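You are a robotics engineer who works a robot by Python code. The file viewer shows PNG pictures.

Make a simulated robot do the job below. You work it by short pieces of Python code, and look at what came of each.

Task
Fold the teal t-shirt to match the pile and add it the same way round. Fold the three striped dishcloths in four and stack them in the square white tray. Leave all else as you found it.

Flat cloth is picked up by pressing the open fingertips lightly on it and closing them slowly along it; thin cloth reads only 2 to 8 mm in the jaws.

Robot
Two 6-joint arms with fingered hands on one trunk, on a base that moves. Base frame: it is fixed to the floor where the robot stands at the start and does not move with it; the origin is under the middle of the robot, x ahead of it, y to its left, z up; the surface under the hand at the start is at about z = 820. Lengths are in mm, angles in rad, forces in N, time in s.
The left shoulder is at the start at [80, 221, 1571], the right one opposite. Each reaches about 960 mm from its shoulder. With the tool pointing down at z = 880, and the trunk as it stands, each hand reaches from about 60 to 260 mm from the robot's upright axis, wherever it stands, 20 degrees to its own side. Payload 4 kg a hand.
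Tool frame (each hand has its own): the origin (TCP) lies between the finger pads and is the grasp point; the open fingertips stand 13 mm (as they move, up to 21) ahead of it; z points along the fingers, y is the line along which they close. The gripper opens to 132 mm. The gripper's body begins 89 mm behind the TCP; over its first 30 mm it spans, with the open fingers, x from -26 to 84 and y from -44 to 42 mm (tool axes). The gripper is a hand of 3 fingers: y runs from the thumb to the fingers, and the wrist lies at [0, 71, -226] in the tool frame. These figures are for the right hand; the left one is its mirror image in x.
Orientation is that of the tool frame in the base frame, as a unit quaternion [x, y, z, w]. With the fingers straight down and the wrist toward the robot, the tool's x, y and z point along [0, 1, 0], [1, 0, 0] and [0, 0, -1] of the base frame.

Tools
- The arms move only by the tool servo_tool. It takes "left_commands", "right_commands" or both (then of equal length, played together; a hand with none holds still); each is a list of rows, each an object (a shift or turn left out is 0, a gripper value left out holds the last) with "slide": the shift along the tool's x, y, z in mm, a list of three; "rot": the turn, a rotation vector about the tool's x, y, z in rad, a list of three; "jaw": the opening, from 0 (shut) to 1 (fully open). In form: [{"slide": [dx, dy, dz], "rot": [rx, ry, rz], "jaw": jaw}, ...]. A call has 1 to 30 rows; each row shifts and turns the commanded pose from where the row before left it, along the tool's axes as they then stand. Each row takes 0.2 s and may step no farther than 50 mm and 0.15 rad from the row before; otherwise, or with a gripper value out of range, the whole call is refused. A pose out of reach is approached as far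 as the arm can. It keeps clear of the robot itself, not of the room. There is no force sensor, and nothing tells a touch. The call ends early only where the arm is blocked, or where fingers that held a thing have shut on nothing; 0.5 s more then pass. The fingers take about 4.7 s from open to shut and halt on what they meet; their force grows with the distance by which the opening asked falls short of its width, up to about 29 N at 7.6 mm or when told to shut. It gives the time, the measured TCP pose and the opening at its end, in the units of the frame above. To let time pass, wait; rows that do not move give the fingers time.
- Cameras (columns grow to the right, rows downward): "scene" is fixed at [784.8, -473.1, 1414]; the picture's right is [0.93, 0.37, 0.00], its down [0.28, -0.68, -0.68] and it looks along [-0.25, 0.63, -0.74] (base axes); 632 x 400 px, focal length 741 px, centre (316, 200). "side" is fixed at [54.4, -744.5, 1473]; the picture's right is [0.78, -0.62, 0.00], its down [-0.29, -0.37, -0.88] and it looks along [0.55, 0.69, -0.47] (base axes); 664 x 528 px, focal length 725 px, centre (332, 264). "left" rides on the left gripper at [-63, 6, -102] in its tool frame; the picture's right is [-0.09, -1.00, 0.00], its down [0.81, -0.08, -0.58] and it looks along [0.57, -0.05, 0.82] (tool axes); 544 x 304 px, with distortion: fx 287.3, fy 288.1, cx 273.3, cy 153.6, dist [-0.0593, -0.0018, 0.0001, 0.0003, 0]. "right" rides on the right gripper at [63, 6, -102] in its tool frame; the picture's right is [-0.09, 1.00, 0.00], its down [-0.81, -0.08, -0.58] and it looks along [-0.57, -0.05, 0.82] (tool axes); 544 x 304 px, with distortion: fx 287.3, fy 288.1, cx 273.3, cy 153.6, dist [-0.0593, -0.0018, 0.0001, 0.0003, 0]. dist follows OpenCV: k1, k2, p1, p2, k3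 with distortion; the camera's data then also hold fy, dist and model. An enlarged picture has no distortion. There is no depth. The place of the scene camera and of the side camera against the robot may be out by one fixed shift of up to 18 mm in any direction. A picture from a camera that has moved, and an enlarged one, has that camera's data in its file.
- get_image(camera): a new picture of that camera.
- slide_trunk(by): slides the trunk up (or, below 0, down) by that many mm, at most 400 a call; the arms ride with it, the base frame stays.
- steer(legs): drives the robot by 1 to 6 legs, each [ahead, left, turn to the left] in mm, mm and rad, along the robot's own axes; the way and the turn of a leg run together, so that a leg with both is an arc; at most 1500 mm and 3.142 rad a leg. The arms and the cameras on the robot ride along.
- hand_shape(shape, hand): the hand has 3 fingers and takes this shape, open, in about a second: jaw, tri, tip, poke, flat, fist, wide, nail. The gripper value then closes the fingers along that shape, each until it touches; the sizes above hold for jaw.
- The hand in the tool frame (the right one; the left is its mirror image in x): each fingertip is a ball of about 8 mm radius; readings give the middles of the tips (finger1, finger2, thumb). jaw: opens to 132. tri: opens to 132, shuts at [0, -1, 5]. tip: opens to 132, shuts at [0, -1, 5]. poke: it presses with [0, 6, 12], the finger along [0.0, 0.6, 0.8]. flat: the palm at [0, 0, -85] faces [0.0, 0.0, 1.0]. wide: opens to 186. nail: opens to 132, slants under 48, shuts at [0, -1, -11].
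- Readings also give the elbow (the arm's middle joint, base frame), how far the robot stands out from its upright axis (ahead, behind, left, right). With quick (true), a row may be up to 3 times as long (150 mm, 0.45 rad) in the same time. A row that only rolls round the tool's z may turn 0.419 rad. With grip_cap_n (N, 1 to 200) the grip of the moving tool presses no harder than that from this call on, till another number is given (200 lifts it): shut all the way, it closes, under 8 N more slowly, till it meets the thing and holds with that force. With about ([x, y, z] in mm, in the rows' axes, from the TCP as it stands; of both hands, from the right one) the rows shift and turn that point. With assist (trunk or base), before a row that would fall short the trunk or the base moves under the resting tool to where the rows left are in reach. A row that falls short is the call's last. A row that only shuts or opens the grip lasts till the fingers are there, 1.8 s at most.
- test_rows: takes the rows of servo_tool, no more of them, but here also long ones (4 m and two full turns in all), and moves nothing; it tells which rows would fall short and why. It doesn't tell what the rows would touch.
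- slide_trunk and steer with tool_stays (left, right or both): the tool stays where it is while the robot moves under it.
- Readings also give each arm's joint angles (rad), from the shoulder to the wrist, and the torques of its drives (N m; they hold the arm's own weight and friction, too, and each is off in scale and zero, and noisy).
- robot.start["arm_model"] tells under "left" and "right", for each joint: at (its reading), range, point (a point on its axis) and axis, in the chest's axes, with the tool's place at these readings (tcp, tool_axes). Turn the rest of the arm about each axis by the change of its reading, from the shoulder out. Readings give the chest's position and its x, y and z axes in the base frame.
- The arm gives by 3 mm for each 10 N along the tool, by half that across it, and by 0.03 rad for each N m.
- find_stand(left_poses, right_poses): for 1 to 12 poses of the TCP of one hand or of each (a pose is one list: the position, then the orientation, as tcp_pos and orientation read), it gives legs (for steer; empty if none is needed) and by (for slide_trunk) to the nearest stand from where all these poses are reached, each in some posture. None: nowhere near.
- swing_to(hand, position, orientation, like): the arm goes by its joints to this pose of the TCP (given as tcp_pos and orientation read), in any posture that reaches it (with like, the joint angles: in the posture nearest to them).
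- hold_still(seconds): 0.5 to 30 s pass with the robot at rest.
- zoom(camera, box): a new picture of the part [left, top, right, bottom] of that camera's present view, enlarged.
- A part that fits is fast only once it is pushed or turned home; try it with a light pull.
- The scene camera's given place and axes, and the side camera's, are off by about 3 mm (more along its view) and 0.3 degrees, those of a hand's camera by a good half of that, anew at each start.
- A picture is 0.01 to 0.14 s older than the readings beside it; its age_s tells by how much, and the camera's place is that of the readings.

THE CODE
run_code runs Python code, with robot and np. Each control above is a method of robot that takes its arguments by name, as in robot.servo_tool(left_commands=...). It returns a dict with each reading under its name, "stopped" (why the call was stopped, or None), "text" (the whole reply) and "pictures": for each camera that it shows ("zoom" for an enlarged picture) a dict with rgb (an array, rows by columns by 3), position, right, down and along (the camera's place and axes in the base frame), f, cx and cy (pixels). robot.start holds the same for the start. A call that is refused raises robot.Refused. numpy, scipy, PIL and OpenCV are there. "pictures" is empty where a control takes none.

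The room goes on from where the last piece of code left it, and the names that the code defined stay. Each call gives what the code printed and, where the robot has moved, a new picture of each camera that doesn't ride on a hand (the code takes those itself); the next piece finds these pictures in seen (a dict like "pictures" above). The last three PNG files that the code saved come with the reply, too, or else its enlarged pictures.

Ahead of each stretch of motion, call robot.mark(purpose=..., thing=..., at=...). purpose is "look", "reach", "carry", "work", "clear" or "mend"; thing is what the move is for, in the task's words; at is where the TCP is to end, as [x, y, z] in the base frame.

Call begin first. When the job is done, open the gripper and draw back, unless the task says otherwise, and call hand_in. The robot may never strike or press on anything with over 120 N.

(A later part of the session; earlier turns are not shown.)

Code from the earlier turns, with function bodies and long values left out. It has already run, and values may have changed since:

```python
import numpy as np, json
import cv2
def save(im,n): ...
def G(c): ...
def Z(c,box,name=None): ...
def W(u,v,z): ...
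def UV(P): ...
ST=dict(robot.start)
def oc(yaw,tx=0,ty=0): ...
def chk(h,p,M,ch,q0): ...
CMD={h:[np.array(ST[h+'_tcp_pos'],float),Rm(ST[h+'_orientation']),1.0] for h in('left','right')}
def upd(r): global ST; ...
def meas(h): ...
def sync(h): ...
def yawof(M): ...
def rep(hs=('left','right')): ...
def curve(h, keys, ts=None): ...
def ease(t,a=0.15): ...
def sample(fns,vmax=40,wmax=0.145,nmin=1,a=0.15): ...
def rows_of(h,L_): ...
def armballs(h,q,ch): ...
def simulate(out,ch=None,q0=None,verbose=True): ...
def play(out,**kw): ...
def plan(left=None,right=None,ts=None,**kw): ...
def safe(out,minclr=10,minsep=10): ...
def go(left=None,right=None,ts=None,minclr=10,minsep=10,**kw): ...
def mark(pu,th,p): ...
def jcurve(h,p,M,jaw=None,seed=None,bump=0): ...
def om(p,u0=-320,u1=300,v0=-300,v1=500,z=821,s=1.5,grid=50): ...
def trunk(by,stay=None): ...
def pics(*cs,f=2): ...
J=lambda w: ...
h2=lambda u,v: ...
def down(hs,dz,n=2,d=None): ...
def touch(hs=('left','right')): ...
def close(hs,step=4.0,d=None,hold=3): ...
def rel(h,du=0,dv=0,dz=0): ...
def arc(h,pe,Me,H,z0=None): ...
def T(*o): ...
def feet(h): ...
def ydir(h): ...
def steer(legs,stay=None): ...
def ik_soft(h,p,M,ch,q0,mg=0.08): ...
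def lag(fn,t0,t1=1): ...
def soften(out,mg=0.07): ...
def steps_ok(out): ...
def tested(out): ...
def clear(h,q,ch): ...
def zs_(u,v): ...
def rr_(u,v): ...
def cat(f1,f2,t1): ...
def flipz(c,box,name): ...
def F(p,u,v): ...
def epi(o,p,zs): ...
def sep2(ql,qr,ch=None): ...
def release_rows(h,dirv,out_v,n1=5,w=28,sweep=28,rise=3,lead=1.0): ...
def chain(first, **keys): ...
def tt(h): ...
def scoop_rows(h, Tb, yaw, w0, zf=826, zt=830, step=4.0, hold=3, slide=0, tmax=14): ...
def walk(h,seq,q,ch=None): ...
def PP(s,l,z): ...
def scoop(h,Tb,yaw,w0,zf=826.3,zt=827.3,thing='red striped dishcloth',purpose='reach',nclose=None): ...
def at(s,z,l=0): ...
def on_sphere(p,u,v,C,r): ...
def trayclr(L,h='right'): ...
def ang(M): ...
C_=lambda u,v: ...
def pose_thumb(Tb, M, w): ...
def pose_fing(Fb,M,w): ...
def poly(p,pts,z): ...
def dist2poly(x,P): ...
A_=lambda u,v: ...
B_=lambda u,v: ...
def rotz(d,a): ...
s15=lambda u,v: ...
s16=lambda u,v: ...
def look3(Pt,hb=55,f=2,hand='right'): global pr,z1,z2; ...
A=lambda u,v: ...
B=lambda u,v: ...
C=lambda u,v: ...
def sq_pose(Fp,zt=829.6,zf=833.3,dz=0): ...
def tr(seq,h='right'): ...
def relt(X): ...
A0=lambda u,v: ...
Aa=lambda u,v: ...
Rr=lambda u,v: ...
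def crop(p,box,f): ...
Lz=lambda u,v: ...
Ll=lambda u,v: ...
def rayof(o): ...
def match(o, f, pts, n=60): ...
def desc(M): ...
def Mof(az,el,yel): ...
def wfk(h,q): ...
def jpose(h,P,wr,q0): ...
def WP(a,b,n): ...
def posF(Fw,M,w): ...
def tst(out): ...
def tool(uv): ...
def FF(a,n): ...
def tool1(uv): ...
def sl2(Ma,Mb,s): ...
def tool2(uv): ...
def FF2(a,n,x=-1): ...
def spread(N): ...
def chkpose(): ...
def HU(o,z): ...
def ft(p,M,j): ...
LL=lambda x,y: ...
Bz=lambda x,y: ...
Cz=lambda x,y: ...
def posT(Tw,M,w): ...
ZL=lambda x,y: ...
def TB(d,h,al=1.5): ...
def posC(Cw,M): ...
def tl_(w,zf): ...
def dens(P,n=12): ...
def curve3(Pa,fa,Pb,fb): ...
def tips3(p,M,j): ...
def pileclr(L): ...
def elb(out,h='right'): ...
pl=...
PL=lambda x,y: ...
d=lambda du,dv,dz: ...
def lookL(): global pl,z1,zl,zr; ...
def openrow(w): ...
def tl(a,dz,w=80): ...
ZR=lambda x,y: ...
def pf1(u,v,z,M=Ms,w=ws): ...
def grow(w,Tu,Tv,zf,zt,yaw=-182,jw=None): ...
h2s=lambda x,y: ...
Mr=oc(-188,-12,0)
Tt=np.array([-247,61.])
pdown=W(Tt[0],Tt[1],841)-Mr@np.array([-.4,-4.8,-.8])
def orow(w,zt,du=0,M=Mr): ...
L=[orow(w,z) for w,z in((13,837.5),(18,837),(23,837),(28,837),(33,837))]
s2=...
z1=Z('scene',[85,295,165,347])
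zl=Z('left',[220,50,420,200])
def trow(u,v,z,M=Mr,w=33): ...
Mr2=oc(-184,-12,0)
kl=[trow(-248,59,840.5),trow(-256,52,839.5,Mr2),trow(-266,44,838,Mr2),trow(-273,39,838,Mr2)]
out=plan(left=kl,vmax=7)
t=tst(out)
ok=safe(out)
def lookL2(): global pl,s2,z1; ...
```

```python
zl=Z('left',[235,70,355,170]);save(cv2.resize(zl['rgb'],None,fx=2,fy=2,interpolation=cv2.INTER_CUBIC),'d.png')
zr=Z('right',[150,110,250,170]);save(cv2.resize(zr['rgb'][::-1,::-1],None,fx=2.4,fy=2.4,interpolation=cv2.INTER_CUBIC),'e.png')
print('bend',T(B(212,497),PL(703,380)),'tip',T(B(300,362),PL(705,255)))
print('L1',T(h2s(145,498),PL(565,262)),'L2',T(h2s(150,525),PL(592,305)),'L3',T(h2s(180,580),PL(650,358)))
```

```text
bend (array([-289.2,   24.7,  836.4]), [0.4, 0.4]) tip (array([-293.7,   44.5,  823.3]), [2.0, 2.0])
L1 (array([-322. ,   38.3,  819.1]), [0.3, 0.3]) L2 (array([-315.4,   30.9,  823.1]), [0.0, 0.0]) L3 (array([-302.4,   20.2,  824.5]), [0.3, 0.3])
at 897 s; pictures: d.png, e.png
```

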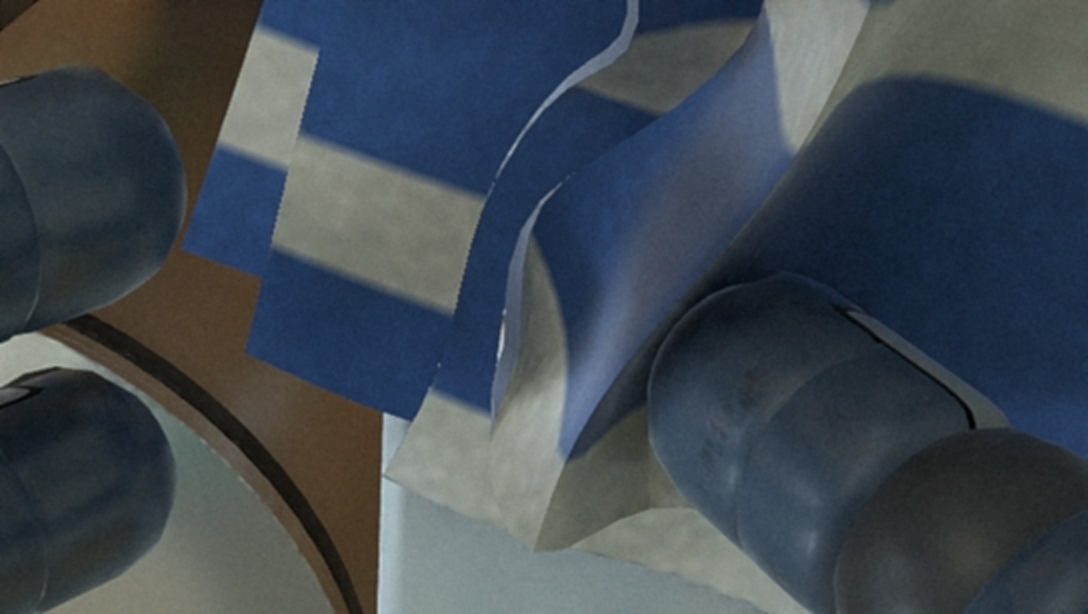

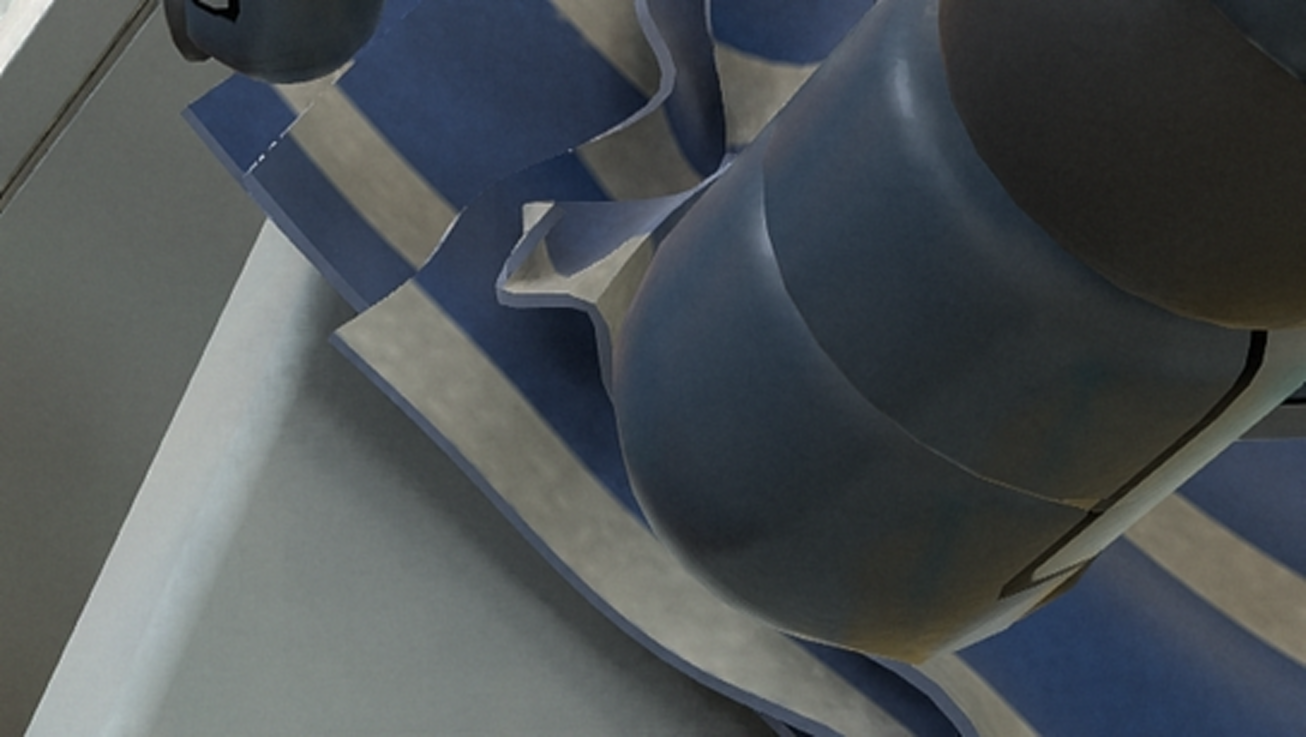

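```python
def pickpath(vp,yaw=-168,tx=54,u0=-372,mid=None):
    Mp=oc(yaw,tx,0);dv=np.tan(np.radians(yaw+180))
    F=lambda u,z,w:(posF(W(u,vp+(u+316.5)*dv,z),Mp,w),Mp,J(w))
    ks=(mid or [])+[F(u0,790,64),F(-335,783,64),F(-316.5,783,64)]
    return ks,F
for vp in(45,60,75):
  for yaw in(-168,-160):
    mid=[(W(-345,-30,905),oc(-158,22,0),J(64)),(W(-350,vp-25,860),oc(yaw,36,0),J(64))]
    ks,F=pickpath(vp,yaw,mid=mid)
    out=plan(right=ks,vmax=30);t=tst(out)
    print(vp,yaw,len(out['right']),t.split('\n')[0][:150]);print('   ',[(float(q[0]),float(q[1])) for q in elb(out)][::2])
```

```text
45 -168 12 right hand would fall short: row 3, 4, 5, 6, 7, 8, 9 (row 3: the arm would meet the robot's body; short by 19.0 mm and 0.035 rad; another posture of t
    [(0.64, -0.33), (0.45, -0.44), (0.26, -0.54), (0.12, -0.55), (0.12, -0.47), (-0.04, -0.36)]
45 -160 13 right hand would fall short: row 3, 4, 5, 6, 7, 8, 9, 10 (row 3: the arm would meet the robot's body; short by 11.0 mm and 0.017 rad; another posture 
    [(0.64, -0.33), (0.48, -0.43), (0.33, -0.51), (0.3, -0.52), (0.39, -0.46), (0.22, -0.36), (0.12, -0.32)]
60 -168 13 right hand would fall short: row 3, 4, 5, 6, 7, 8, 9, 10 (row 3: the arm would meet the robot's body; short by 11.0 mm and 0.017 rad; another posture 
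    [(0.64, -0.33), (0.47, -0.43), (0.26, -0.53), (0.01, -0.57), (-0.03, -0.51), (-0.12, -0.4), (-0.16, -0.34)]
60 -160 13 right hand would fall short: row 3, 4, 5, 6, 7, 8, 9, 10 (row 3: the arm would meet the robot's body; short by 12.0 mm and 0.017 rad; another posture 
    [(0.64, -0.33), (0.47, -0.43), (0.3, -0.51), (0.19, -0.54), (0.27, -0.48), (0.12, -0.38), (0.02, -0.32)]
75 -168 14 right hand would fall short: row 3, 4, 5, 6, 7, 8, 9, 10, 11 (row 3: the arm would meet the robot's body; short by 7.0 mm and 0.017 rad; the last pose
    [(0.65, -0.32), (0.49, -0.42), (0.28, -0.52), (-0.03, -0.57), (-0.16, -0.54), (-0.22, -0.46), (-0.25, -0.35)]
75 -160 15 right hand would fall short: row 3, 4, 5, 6, 7, 8, 9, 10, 11 (row 3: the arm would meet the robot's body; short by 3.0 mm and 0.0 rad; another posture
    [(0.65, -0.32), (0.51, -0.41), (0.33, -0.49), (0.14, -0.55), (0.1, -0.54), (0.15, -0.47), (-0.01, -0.37), (-0.07, -0.33)]
at 897 s; pictures: scene, side
```

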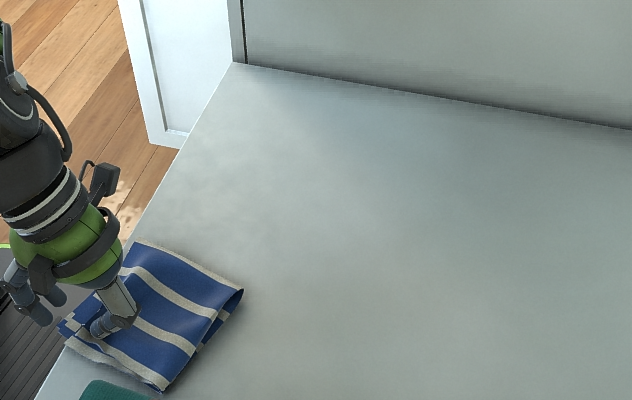

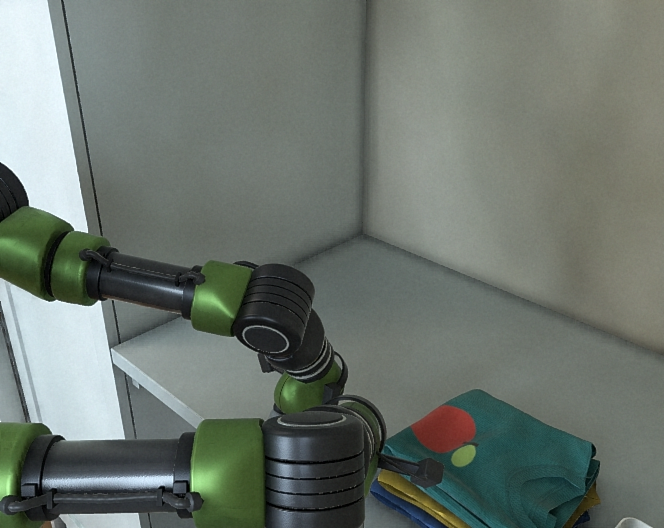

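```python
PARK=(W(-340,300,960),oc(-185,12,0),J(33))
def tst2(Lr):
    Ll=[(CMD['left'][0]+d(0,20,60),CMD['left'][1],J(33)),PARK]+[PARK]*len(Lr)
    Lr2=[tuple(CMD['right'])]*2+list(Lr)
    return tst({'left':Ll,'right':Lr2}).split('\n')[0][:170]
for vp in(45,60,75):
  for yaw in(-168,-160):
    mid=[(W(-340,-30,905),oc(-155,20,0),J(64)),(W(-350,vp-20,850),oc(yaw,32,0),J(64))]
    ks,F=pickpath(vp,yaw,mid=mid)
    out=plan(right=ks,vmax=30)
    print(vp,yaw,len(out['right']),tst2(out['right']));print('   ',[(float(q[0]),float(q[1])) for q in elb(out)][::2])
```

```text
45 -168 14 right hand would fall short: row 6, 7, 8, 9, 10, 11, 12, 13, 14, 15, 16 (row 6: the arm would meet the robot's body; short by 21.0 mm and 0.035 rad; another posture of th
    [(0.64, -0.32), (0.47, -0.4), (0.28, -0.49), (0.06, -0.55), (0.09, -0.53), (0.1, -0.46), (-0.04, -0.36)]
45 -160 15 right hand would fall short: row 6, 7, 8, 9, 10, 11, 12, 13, 14, 15, 16, 17 (row 6: the arm would meet the robot's body; short by 16.0 mm and 0.017 rad; another posture o
    [(0.64, -0.32), (0.49, -0.39), (0.32, -0.46), (0.21, -0.51), (0.29, -0.5), (0.4, -0.44), (0.2, -0.35), (0.12, -0.32)]
60 -168 15 right hand would fall short: row 6, 7, 8, 9, 10, 11, 12, 13, 14, 15, 16, 17 (row 6: the arm would meet the robot's body; short by 17.0 mm and 0.017 rad; another posture o
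    [(0.64, -0.32), (0.48, -0.39), (0.29, -0.48), (0.03, -0.54), (-0.05, -0.55), (-0.04, -0.5), (-0.13, -0.39), (-0.16, -0.34)]
60 -160 16 right hand would fall short: row 6, 7, 8, 9, 10, 11, 12, 13, 14, 15, 16, 17, 18 (row 6: the arm would meet the robot's body; short by 12.0 mm and 0.017 rad; another postu
    [(0.64, -0.32), (0.5, -0.38), (0.33, -0.45), (0.16, -0.52), (0.14, -0.52), (0.24, -0.49), (0.21, -0.41), (0.04, -0.33)]
75 -168 16 right hand would fall short: row 6, 7, 8, 9, 10, 11, 12, 13, 14, 15, 16, 17, 18 (row 6: the arm would meet the robot's body; short by 14.0 mm and 0.017 rad; the last pose
    [(0.64, -0.32), (0.5, -0.38), (0.3, -0.47), (0.03, -0.54), (-0.17, -0.55), (-0.19, -0.52), (-0.22, -0.45), (-0.25, -0.35)]
75 -160 16 right hand would fall short: row 6, 7, 8, 9, 10, 11, 12, 13, 14, 15, 16, 17, 18 (row 6: the arm would meet the robot's body; short by 14.0 mm and 0.017 rad; another postu
    [(0.64, -0.32), (0.5, -0.39), (0.31, -0.46), (0.1, -0.52), (0.03, -0.53), (0.11, -0.5), (0.09, -0.43), (-0.06, -0.34)]
at 897 s; pictures: scene, side
```

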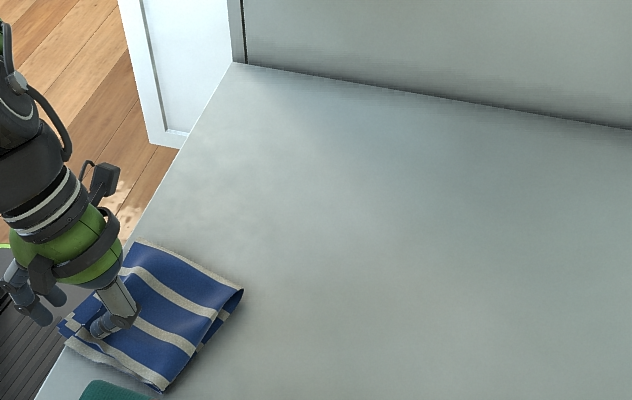

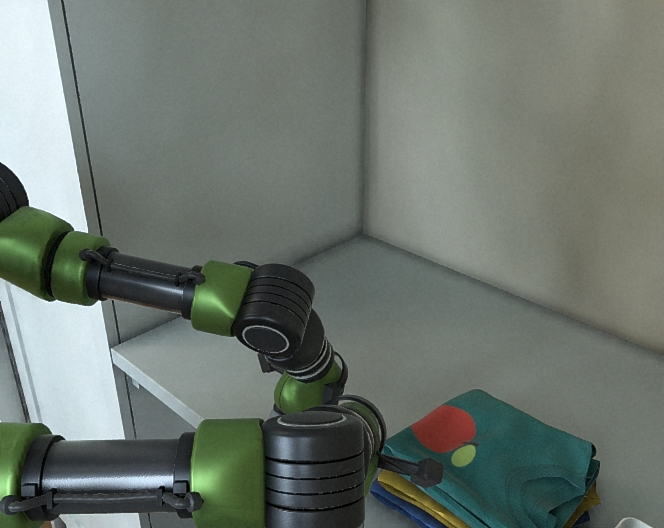

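```python
for vp in(55,65,75):
  for yaw in(-168,-172):
    mid=[(W(-318,-35,925),oc(-155,14,0),J(64)),(W(-318,vp-25,895),oc(yaw,16,0),J(64)),(W(-345,vp-5,850),oc(yaw,36,0),J(64))]
    ks,F=pickpath(vp,yaw,mid=mid)
    out=plan(right=ks,vmax=30)
    print(vp,yaw,len(out['right']),tst2(out['right']));print('   ',[(float(q[0]),float(q[1])) for q in elb(out)][::2],pileclr(out['right']))
```

```text
55 -168 17 every row is in reach
    [(0.63, -0.31), (0.42, -0.33), (0.17, -0.39), (-0.08, -0.43), (-0.12, -0.52), (-0.09, -0.54), (-0.01, -0.49), (-0.09, -0.38), (-0.12, -0.34)] 39
55 -172 17 right hand would fall short: row 12, 13, 14, 15, 16, 17, 18, 19 (row 12: the arm can't take that pose from this posture; short by 14.0 mm and 0.087 rad; no clear posture 
    [(0.63, -0.31), (0.42, -0.33), (0.16, -0.39), (-0.12, -0.43), (-0.19, -0.52), (-0.22, -0.55), (-0.21, -0.5), (-0.22, -0.39), (-0.23, -0.35)] 39
65 -168 17 right hand would fall short: row 12, 13, 18, 19 (row 12: the arm can't take that pose from this posture; short by 5.0 mm and 0.035 rad; another posture of the arm reaches
    [(0.63, -0.31), (0.41, -0.33), (0.15, -0.39), (-0.12, -0.43), (-0.17, -0.51), (-0.17, -0.54), (-0.12, -0.5), (-0.17, -0.39), (-0.19, -0.34)] 39
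65 -172 17 right hand would fall short: row 16, 17, 18, 19 (row 16: joint 6 at its end (1 is at the shoulder); short by 9.0 mm and 0.052 rad; no clear posture reaches the last pose 
    [(0.63, -0.31), (0.42, -0.33), (0.14, -0.39), (-0.15, -0.43), (-0.24, -0.52), (-0.29, -0.55), (-0.31, -0.5), (-0.3, -0.39), (-0.29, -0.35)] 39
75 -168 18 right hand would fall short: row 13, 14, 15, 16, 17, 18, 19, 20 (row 13: the arm can't take that pose from this posture; short by 14.0 mm and 0.087 rad; the last pose is 
    [(0.64, -0.31), (0.43, -0.33), (0.18, -0.38), (-0.1, -0.43), (-0.21, -0.48), (-0.3, -0.54), (-0.25, -0.53), (-0.24, -0.45), (-0.26, -0.36)] 40
75 -172 18 right hand would fall short: row 11, 12, 13 (row 11: joint 6 at its end (1 is at the shoulder); short by 10.0 mm and 0.052 rad; another posture of the arm reaches the las
    [(0.64, -0.31), (0.43, -0.33), (0.18, -0.38), (-0.13, -0.43), (-0.26, -0.48), (-0.35, -0.54), (-0.39, -0.52), (-0.4, -0.44), (-0.36, -0.35)] 40
at 897 s; pictures: scene, side
```

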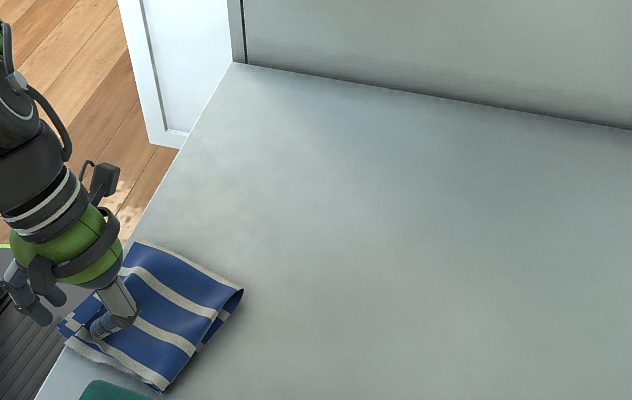

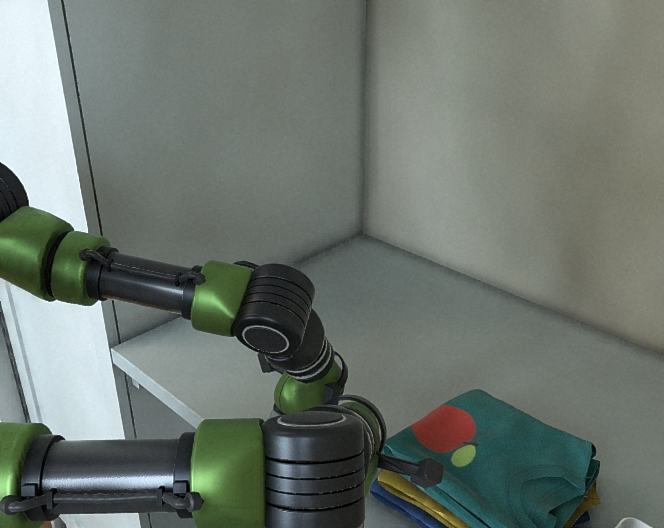

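```python
sync('left')
Md=oc(-184,-1.2,0)
def crow(u,v,z,M,w=33): return (posF(W(u,v,z),M,w),M,J(w))
kl=[trow(-266,42,850,Mr2),crow(-275,48,858,oc(-184,-5,0)),crow(-257,51.5,848,Md)]
out=plan(left=kl,vmax=12)
for r_ in out['left'][::2]+out['left'][-1:]: print(tips3(*r_))
t=tst(out);print(len(out['left']),t[:60]);ok=safe(out)
if ok and t.startswith('every row'):
    mark('reach','blue striped dishcloth',kl[-1][0]);play(out);chkpose();lookL2()
    zr=Z('right',[150,110,250,170]);save(cv2.resize(zr['rgb'][::-1,::-1],None,fx=2.4,fy=2.4,interpolation=cv2.INTER_CUBIC),'e.png')
    save(cv2.resize(pl['rgb'],None,fx=2.4,fy=2.4,interpolation=cv2.INTER_CUBIC),'d.png')
```

```text
[array([-321.1,   31.3,  851.1]), array([-319.4,   55.2,  851.1]), array([-272.3,   40. ,  841.9])]
[array([-309.4,   34.2,  859.4]), array([-307.7,   58.1,  859.4]), array([-260.4,   42.7,  851.4])]
[array([-288.8,   35.1,  858.8]), array([-287.1,   59.1,  858.8]), array([-239.3,   43.7,  853.7])]
[array([-269.2,   37. ,  855.9]), array([-267.6,   60.9,  855.9]), array([-219.6,   45.6,  853.8])]
[array([-257.8,   39.5,  848. ]), array([-256.2,   63.5,  848. ]), array([-208.1,   48.1,  848. ])]
[array([-257.8,   39.5,  848. ]), array([-256.2,   63.5,  848. ]), array([-208.1,   48.1,  848. ])]
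9 every row is in reach
left fingertips at the last pose, as n
rows 9 [ikerr,jmargin,clear,dq] {'left': [0, 0.84, (107, 'cam/top'), 0.04]} sep 88 {'left': [-0.78, 0.38, 0.0, 1.02, -0.59, -0.99, -2.08]}
left [-232.9   49.6  852.1] err 0.6 0.006 w 32.4 [-0.787, 0.361, 0.0, 1.049, -0.583, -1.0, -2.082]
right [-346.1 -100.2  927.5] err 1.2 0.005 w 63.3 [0.674, -0.316, 0.0, 1.909, 1.065, -1.367, 1.707]
stopped None
[array([-256.5,   62.5,  847.6]), array([-257.4,   38.8,  847.4]), array([-206.9,   48.4,  848.4])] x az-94 el0 y az176 el1 z az-172 el-89
at 899 s; pictures: scene, side, b.png, e.png, d.png
```

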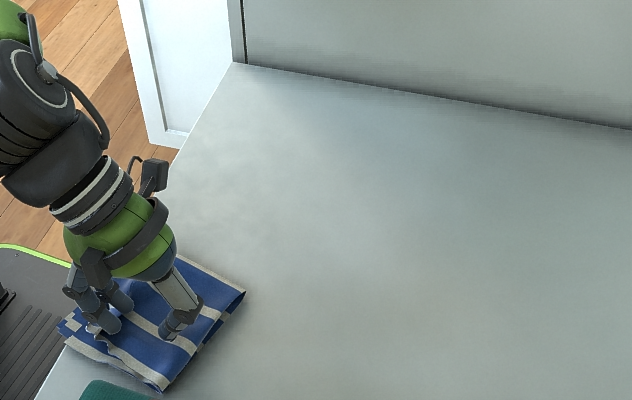

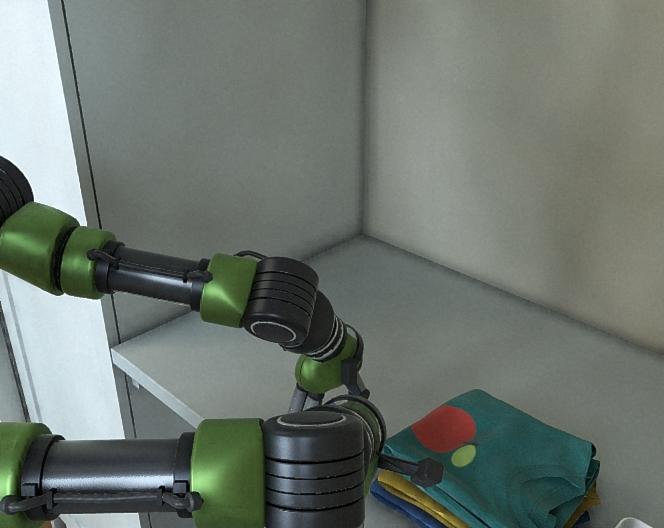

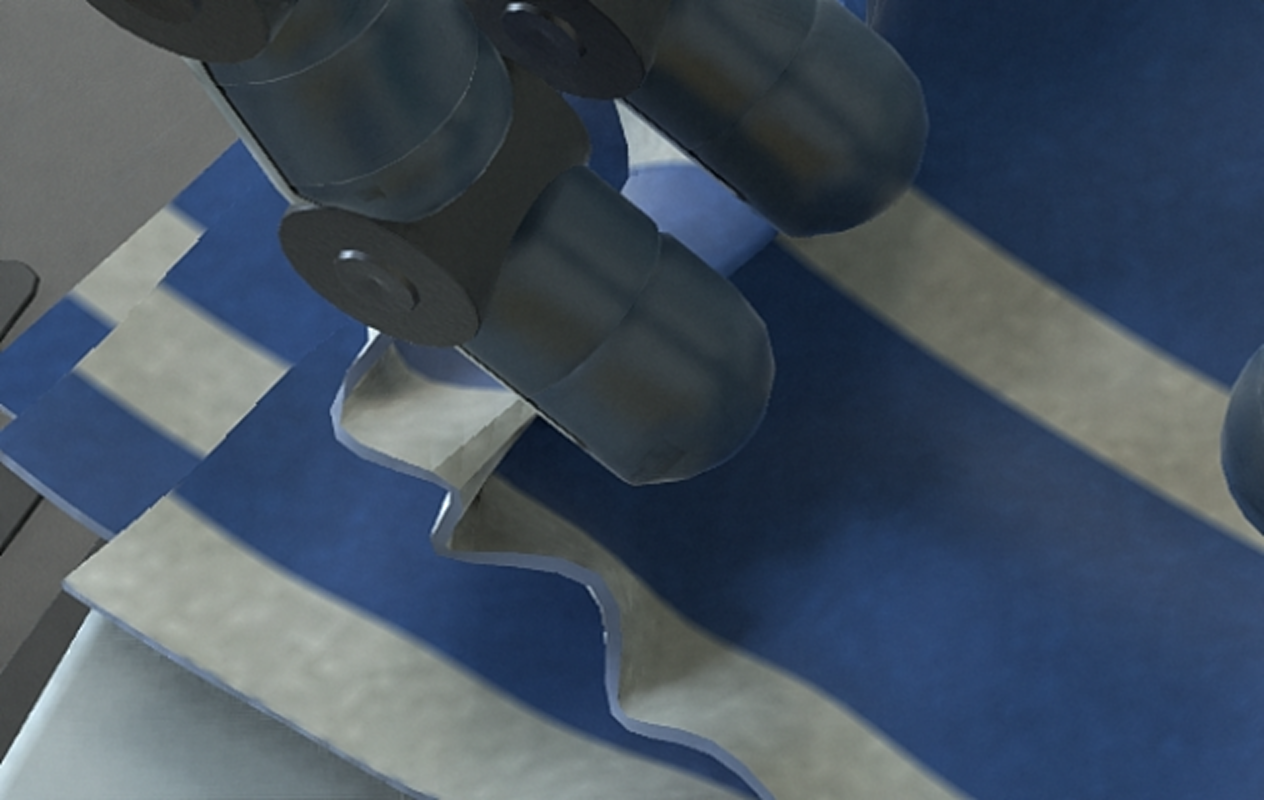

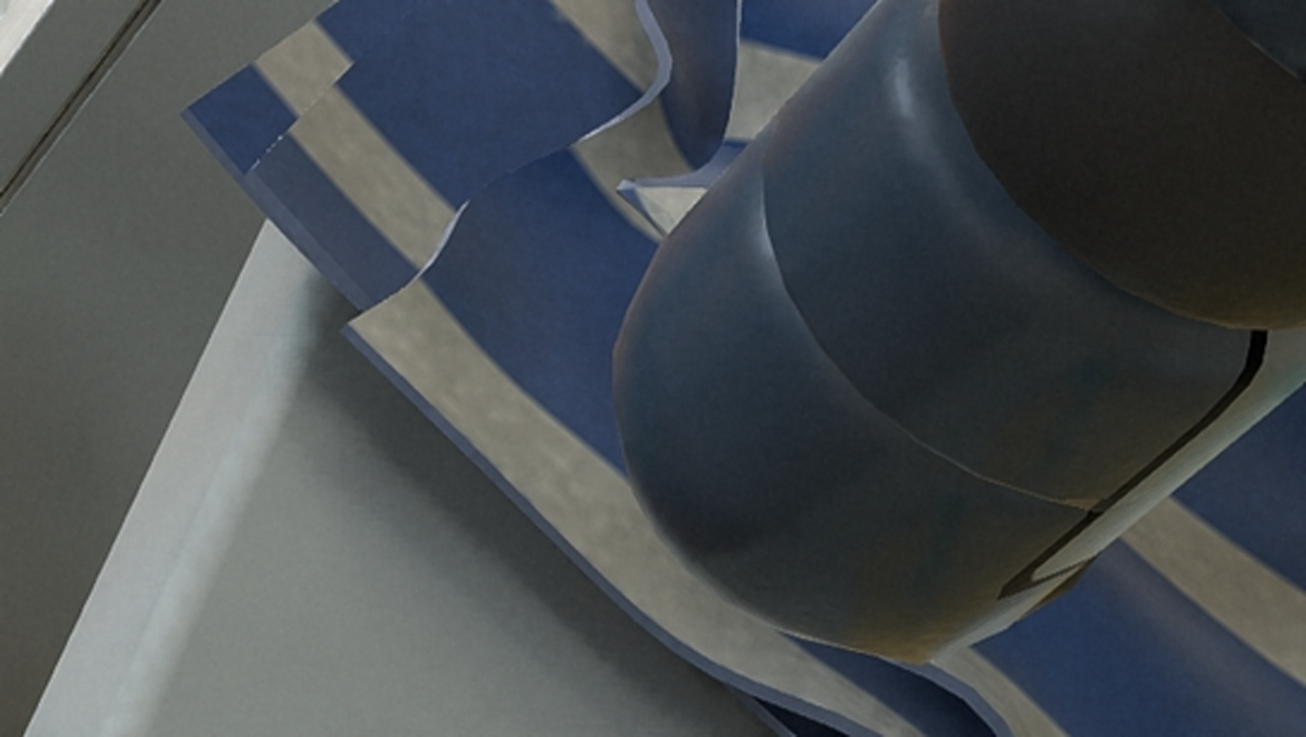

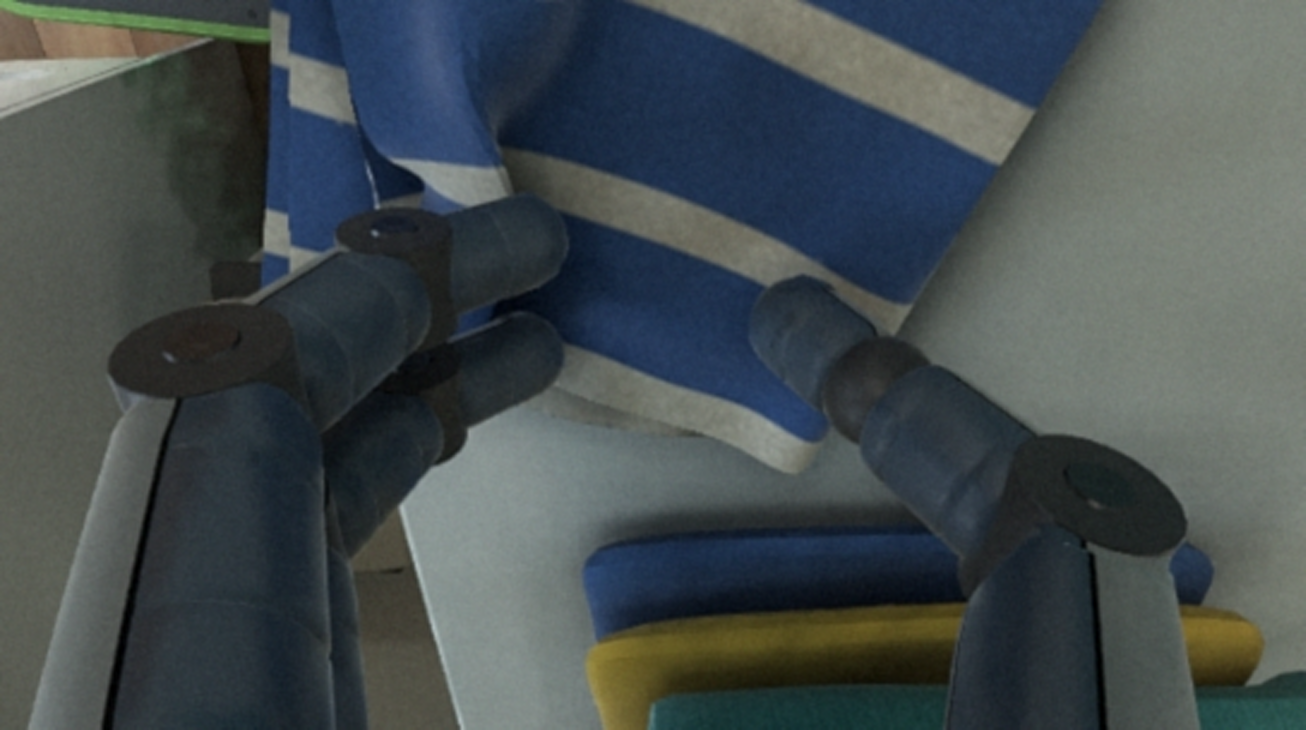

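```python
sync('left')
def irow(w,jw,zf,zt,yaw=-157,ty=-14,Tu=-222,Tv=74):
    # f1 (the lower finger) at height zf, thumb at zt
    zc=zf+12*np.sin(np.radians(-ty))
    t=np.degrees(np.arcsin((zt-zc)/(w+17)))-np.degrees(1/(w+17));M=oc(yaw,t,ty)
    return (W(Tu,Tv,zt)-M@np.array([0,-w/2-8.8,4]),M,J(jw))
kl=[irow(28,28,848,848,yaw=-170,ty=-7,Tu=-214,Tv=62),irow(24,24,843,842),irow(24,24,836,833.2)]
out=plan(left=kl,vmax=7)
ws=list(range(28,73,4))
L=[irow(26,24,836,833.2)]+[irow(w+2,w,835.6,833.2) for w in ws]
L+=[irow(72,76,839,835),irow(76,76,848,843),irow(76,76,858,855)]
out['left']+=L
for r_ in L[::2]+L[-1:]: print(tips3(r_[0],r_[1],r_[2]))
t=tst(out);print(len(out['left']),t[:100]);ok=safe(out);print(pileclr(out['left']))
```

```text
[array([-256.1,   47.1,  835.9]), array([-264.4,   68.9,  841.6]), array([-223.6,   73.3,  833.5])]
[array([-263.5,   44. ,  835.5]), array([-271.9,   65.7,  841.3]), array([-223.6,   73.3,  833.4])]
[array([-270.8,   40.9,  835.5]), array([-279.4,   62.6,  841.3]), array([-223.6,   73.3,  833.4])]
[array([-278.2,   37.8,  835.5]), array([-286.8,   59.4,  841.3]), array([-223.6,   73.3,  833.4])]
[array([-285.5,   34.6,  835.5]), array([-294.2,   56.3,  841.3]), array([-223.7,   73.3,  833.4])]
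[array([-292.9,   31.5,  835.5]), array([-301.6,   53.1,  841.3]), array([-223.7,   73.3,  833.3])]
[array([-300.3,   28.4,  835.6]), array([-309. ,   50. ,  841.3]), array([-223.7,   73.3,  833.3])]
[array([-302.9,   27.3,  848. ]), array([-311.5,   48.9,  853.8]), array([-222.7,   73.7,  843.1])]
[array([-303. ,   27.2,  858. ]), array([-311.7,   48.8,  863.8]), array([-222.7,   73.7,  855.1])]
25 every row is in reach
left fingertips at the last pose, as now bent (base frame): [[423.0, -179.0, 8
rows 25 [ikerr,jmargin,clear,dq] {'left': [3, 0.18, (108, 'palm/top'), 0.26]} sep 43 {'left': [-0.85, 0.63, 0.0, 0.63, -0.67, -1.39, -1.69]}
38
at 899 s; pictures: scene, side
```

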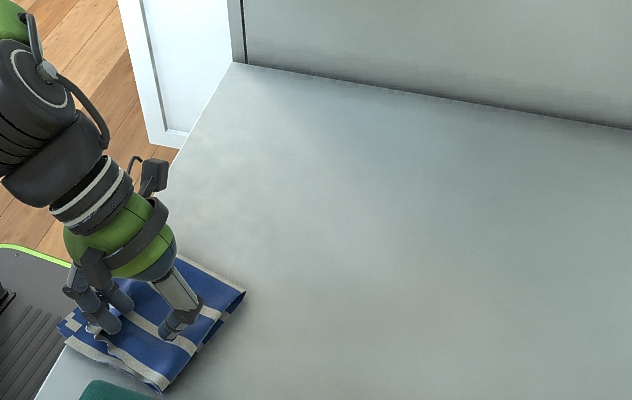

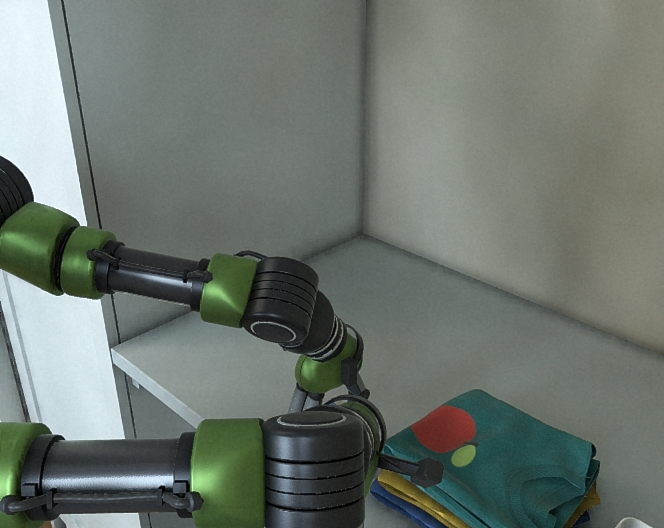

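```python
kw=dict(yaw=-163,ty=-9,Tu=-221,Tv=69)
kl=[irow(28,28,848,848,yaw=-173,ty=-4,Tu=-214,Tv=60),irow(24,24,843,842,**kw),irow(24,24,836,833.2,**kw)]
out=plan(left=kl,vmax=7)
L=[irow(26,24,836,833.2,**kw)]+[irow(w+2,w,835.6,833.2,**kw) for w in ws]
L+=[irow(72,76,839,835,**kw),irow(76,76,848,843,**kw),irow(76,76,858,855,**kw)]
out['left']+=L
for r_ in L[::3]+L[-1:]: print(tips3(r_[0],r_[1],r_[2]))
t=tst(out);print(len(out['left']),t[:100]);info,sep,q=simulate(out)
if t.startswith('every row') and info['left'][0]<=1 and info['left'][1]>0.3 and sep>25:
    mark('mend','blue striped dishcloth',L[-1][0]);play(out);chkpose();lookL2()
    zr=Z('right',[150,110,250,170]);save(cv2.resize(zr['rgb'][::-1,::-1],None,fx=2.4,fy=2.4,interpolation=cv2.INTER_CUBIC),'e.png')
    save(cv2.resize(pl['rgb'],None,fx=2.4,fy=2.4,interpolation=cv2.INTER_CUBIC),'d.png')
```

```text
[array([-257.6,   45.6,  835.9]), array([-264. ,   68.4,  839.6]), array([-222.7,   68.5,  833.4])]
[array([-269.1,   42.1,  835.5]), array([-275.6,   64.9,  839.2]), array([-222.7,   68.5,  833.4])]
[array([-280.5,   38.6,  835.5]), array([-287.2,   61.3,  839.3]), array([-222.7,   68.5,  833.3])]
[array([-292. ,   35.1,  835.5]), array([-298.7,   57.8,  839.3]), array([-222.7,   68.5,  833.3])]
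[array([-303.5,   31.6,  835.5]), array([-310.2,   54.3,  839.3]), array([-222.7,   68.5,  833.3])]
[array([-306.3,   30.7,  858. ]), array([-313. ,   53.4,  861.8]), array([-221.8,   68.8,  855.1])]
[array([-306.3,   30.7,  858. ]), array([-313. ,   53.4,  861.8]), array([-221.8,   68.8,  855.1])]
24 every row is in reach
left fingertips at the last pose, as now bent (base frame): [[422.0, -177.0, 8
rows 24 [ikerr,jmargin,clear,dq] {'left': [0, 0.59, (105, 'cam/top'), 0.1]} sep 55 {'left': [-0.86, 0.49, 0.0, 0.86, -0.67, -1.35, -1.78]}
left [-265.2   55.   861.9] err 0.2 0.006 w 74.5 [-0.86, 0.476, 0.0, 0.897, -0.665, -1.358, -1.777]
right [-346.3 -100.2  927.6] err 1.4 0.005 w 63.3 [0.674, -0.316, 0.0, 1.909, 1.065, -1.367, 1.707]
stopped None
[array([-311.8,   53.9,  862.5]), array([-306.2,   30.8,  859.4]), array([-220.4,   69.8,  855.8])] x az-73 el-9 y az-163 el4 z az129 el-81
at 905 s; pictures: scene, side, b.png, e.png, d.png
```

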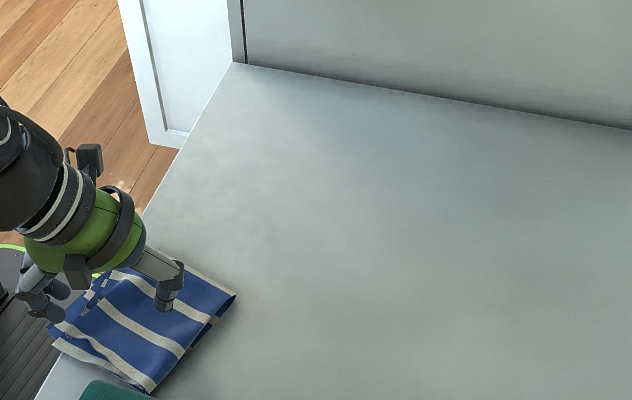

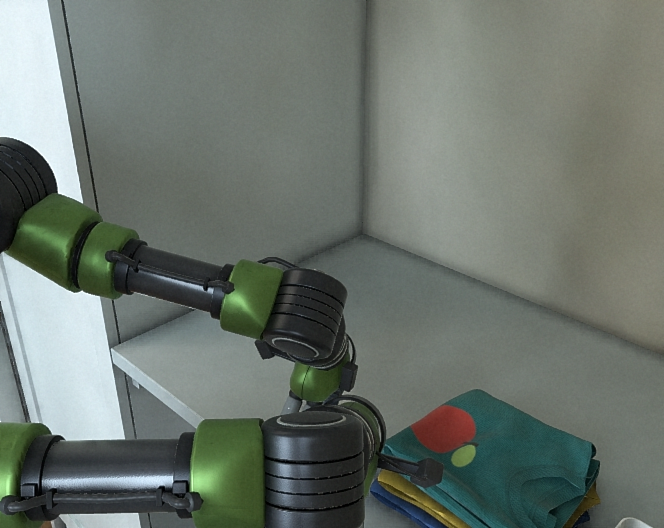

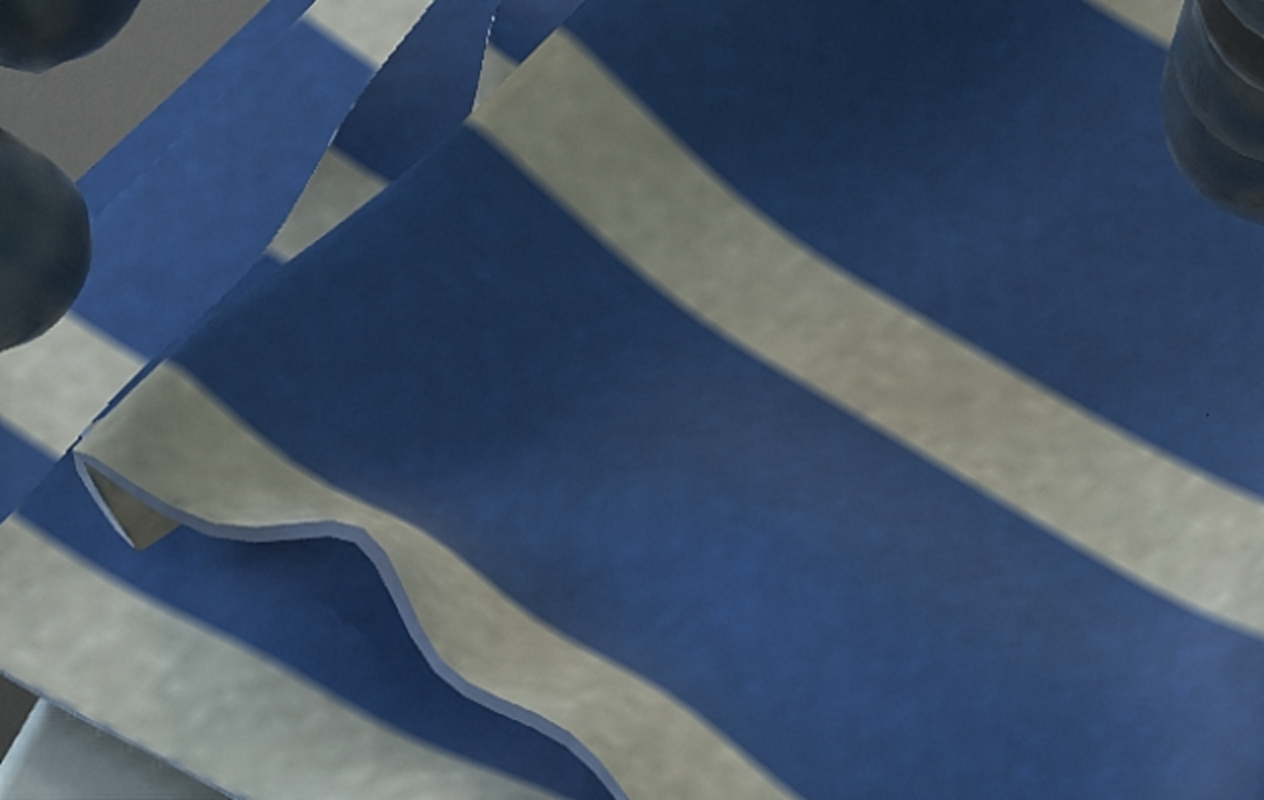

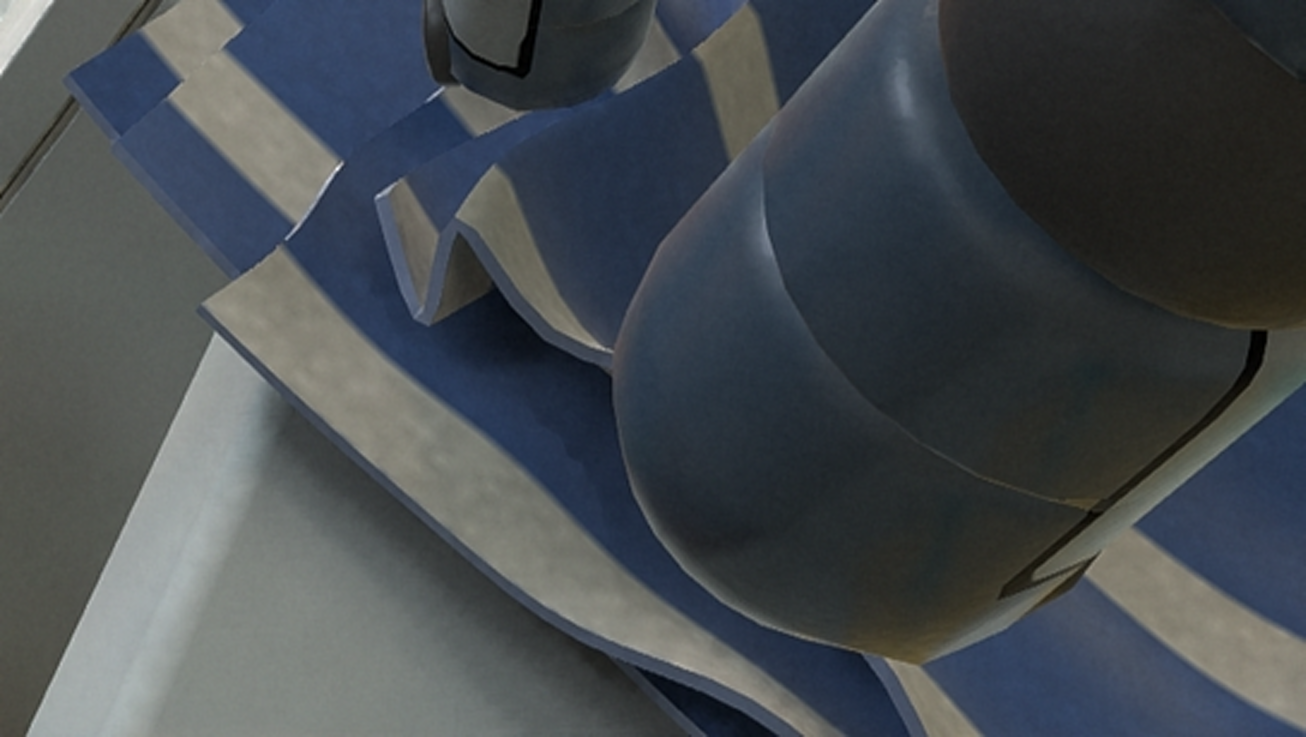

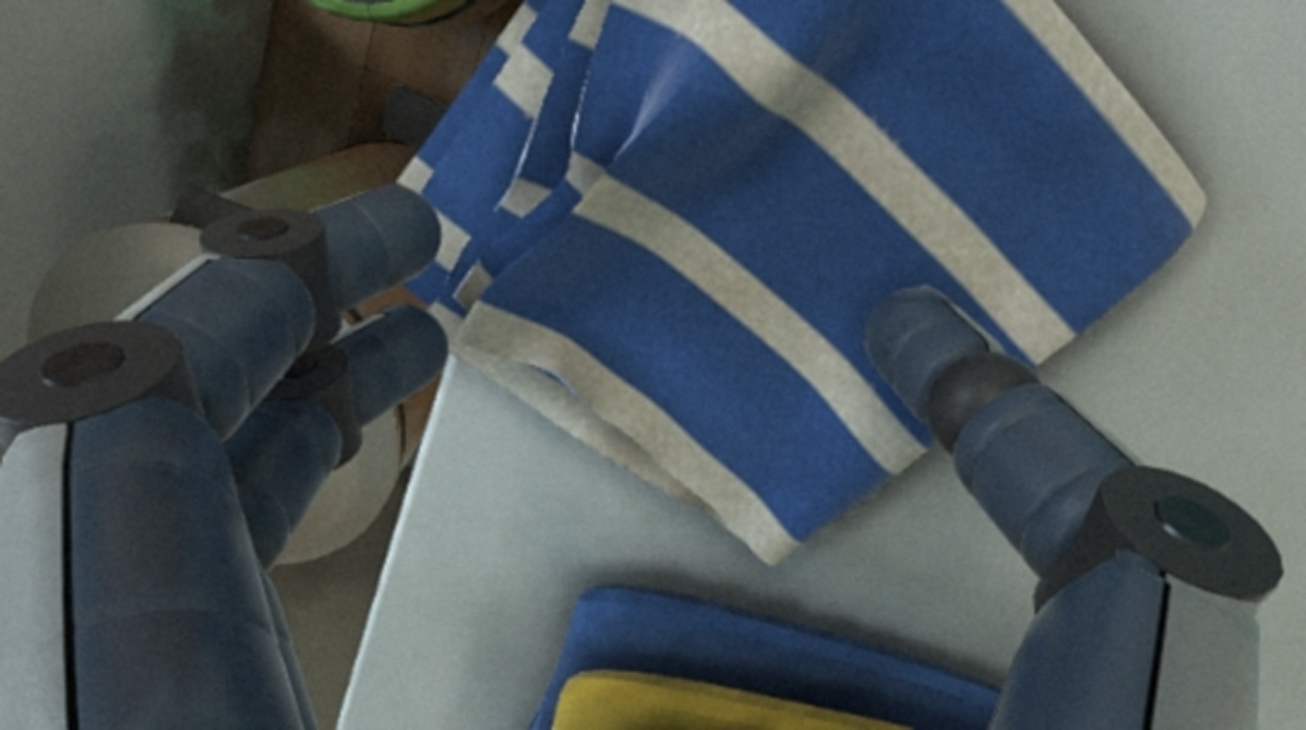

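```python
Hh,Ww=zr['rgb'].shape[:2]
s2=Z('scene',[30,230,250,400]);save(cv2.resize(s2['rgb'],None,fx=2,fy=2,interpolation=cv2.INTER_CUBIC),'t.png')
print('L4 tip',T(ZR(378,200),PL(455,300)),'L4 crest',T(ZR(458,222),PL(452,348)),T(ZR(458,222),B(76,455)))
print('L1',HU(ZR(66,78),820),'L2',HU(ZR(112,148),823),'L3',HU(ZR(198,308),825))
print('far',HU(PL(775,563),828),'closed',HU(PL(1205,205),838))
```

```text
L4 tip (array([-304.6,   32.2,  832.2]), [0.3, 0.3]) L4 crest (array([-300.4,   25.5,  840.8]), [0.4, 0.4]) (array([-299.7,   24.1,  840.7]), [1.0, 1.0])
L1 [-329.8   37.5  820. ] L2 [-324.1   30.2  823. ] L3 [-312.5   18.   825. ]
far [-206.    -7.7  828. ] closed [-174.6  113.2  838. ]
at 905 s; pictures: t.png
```

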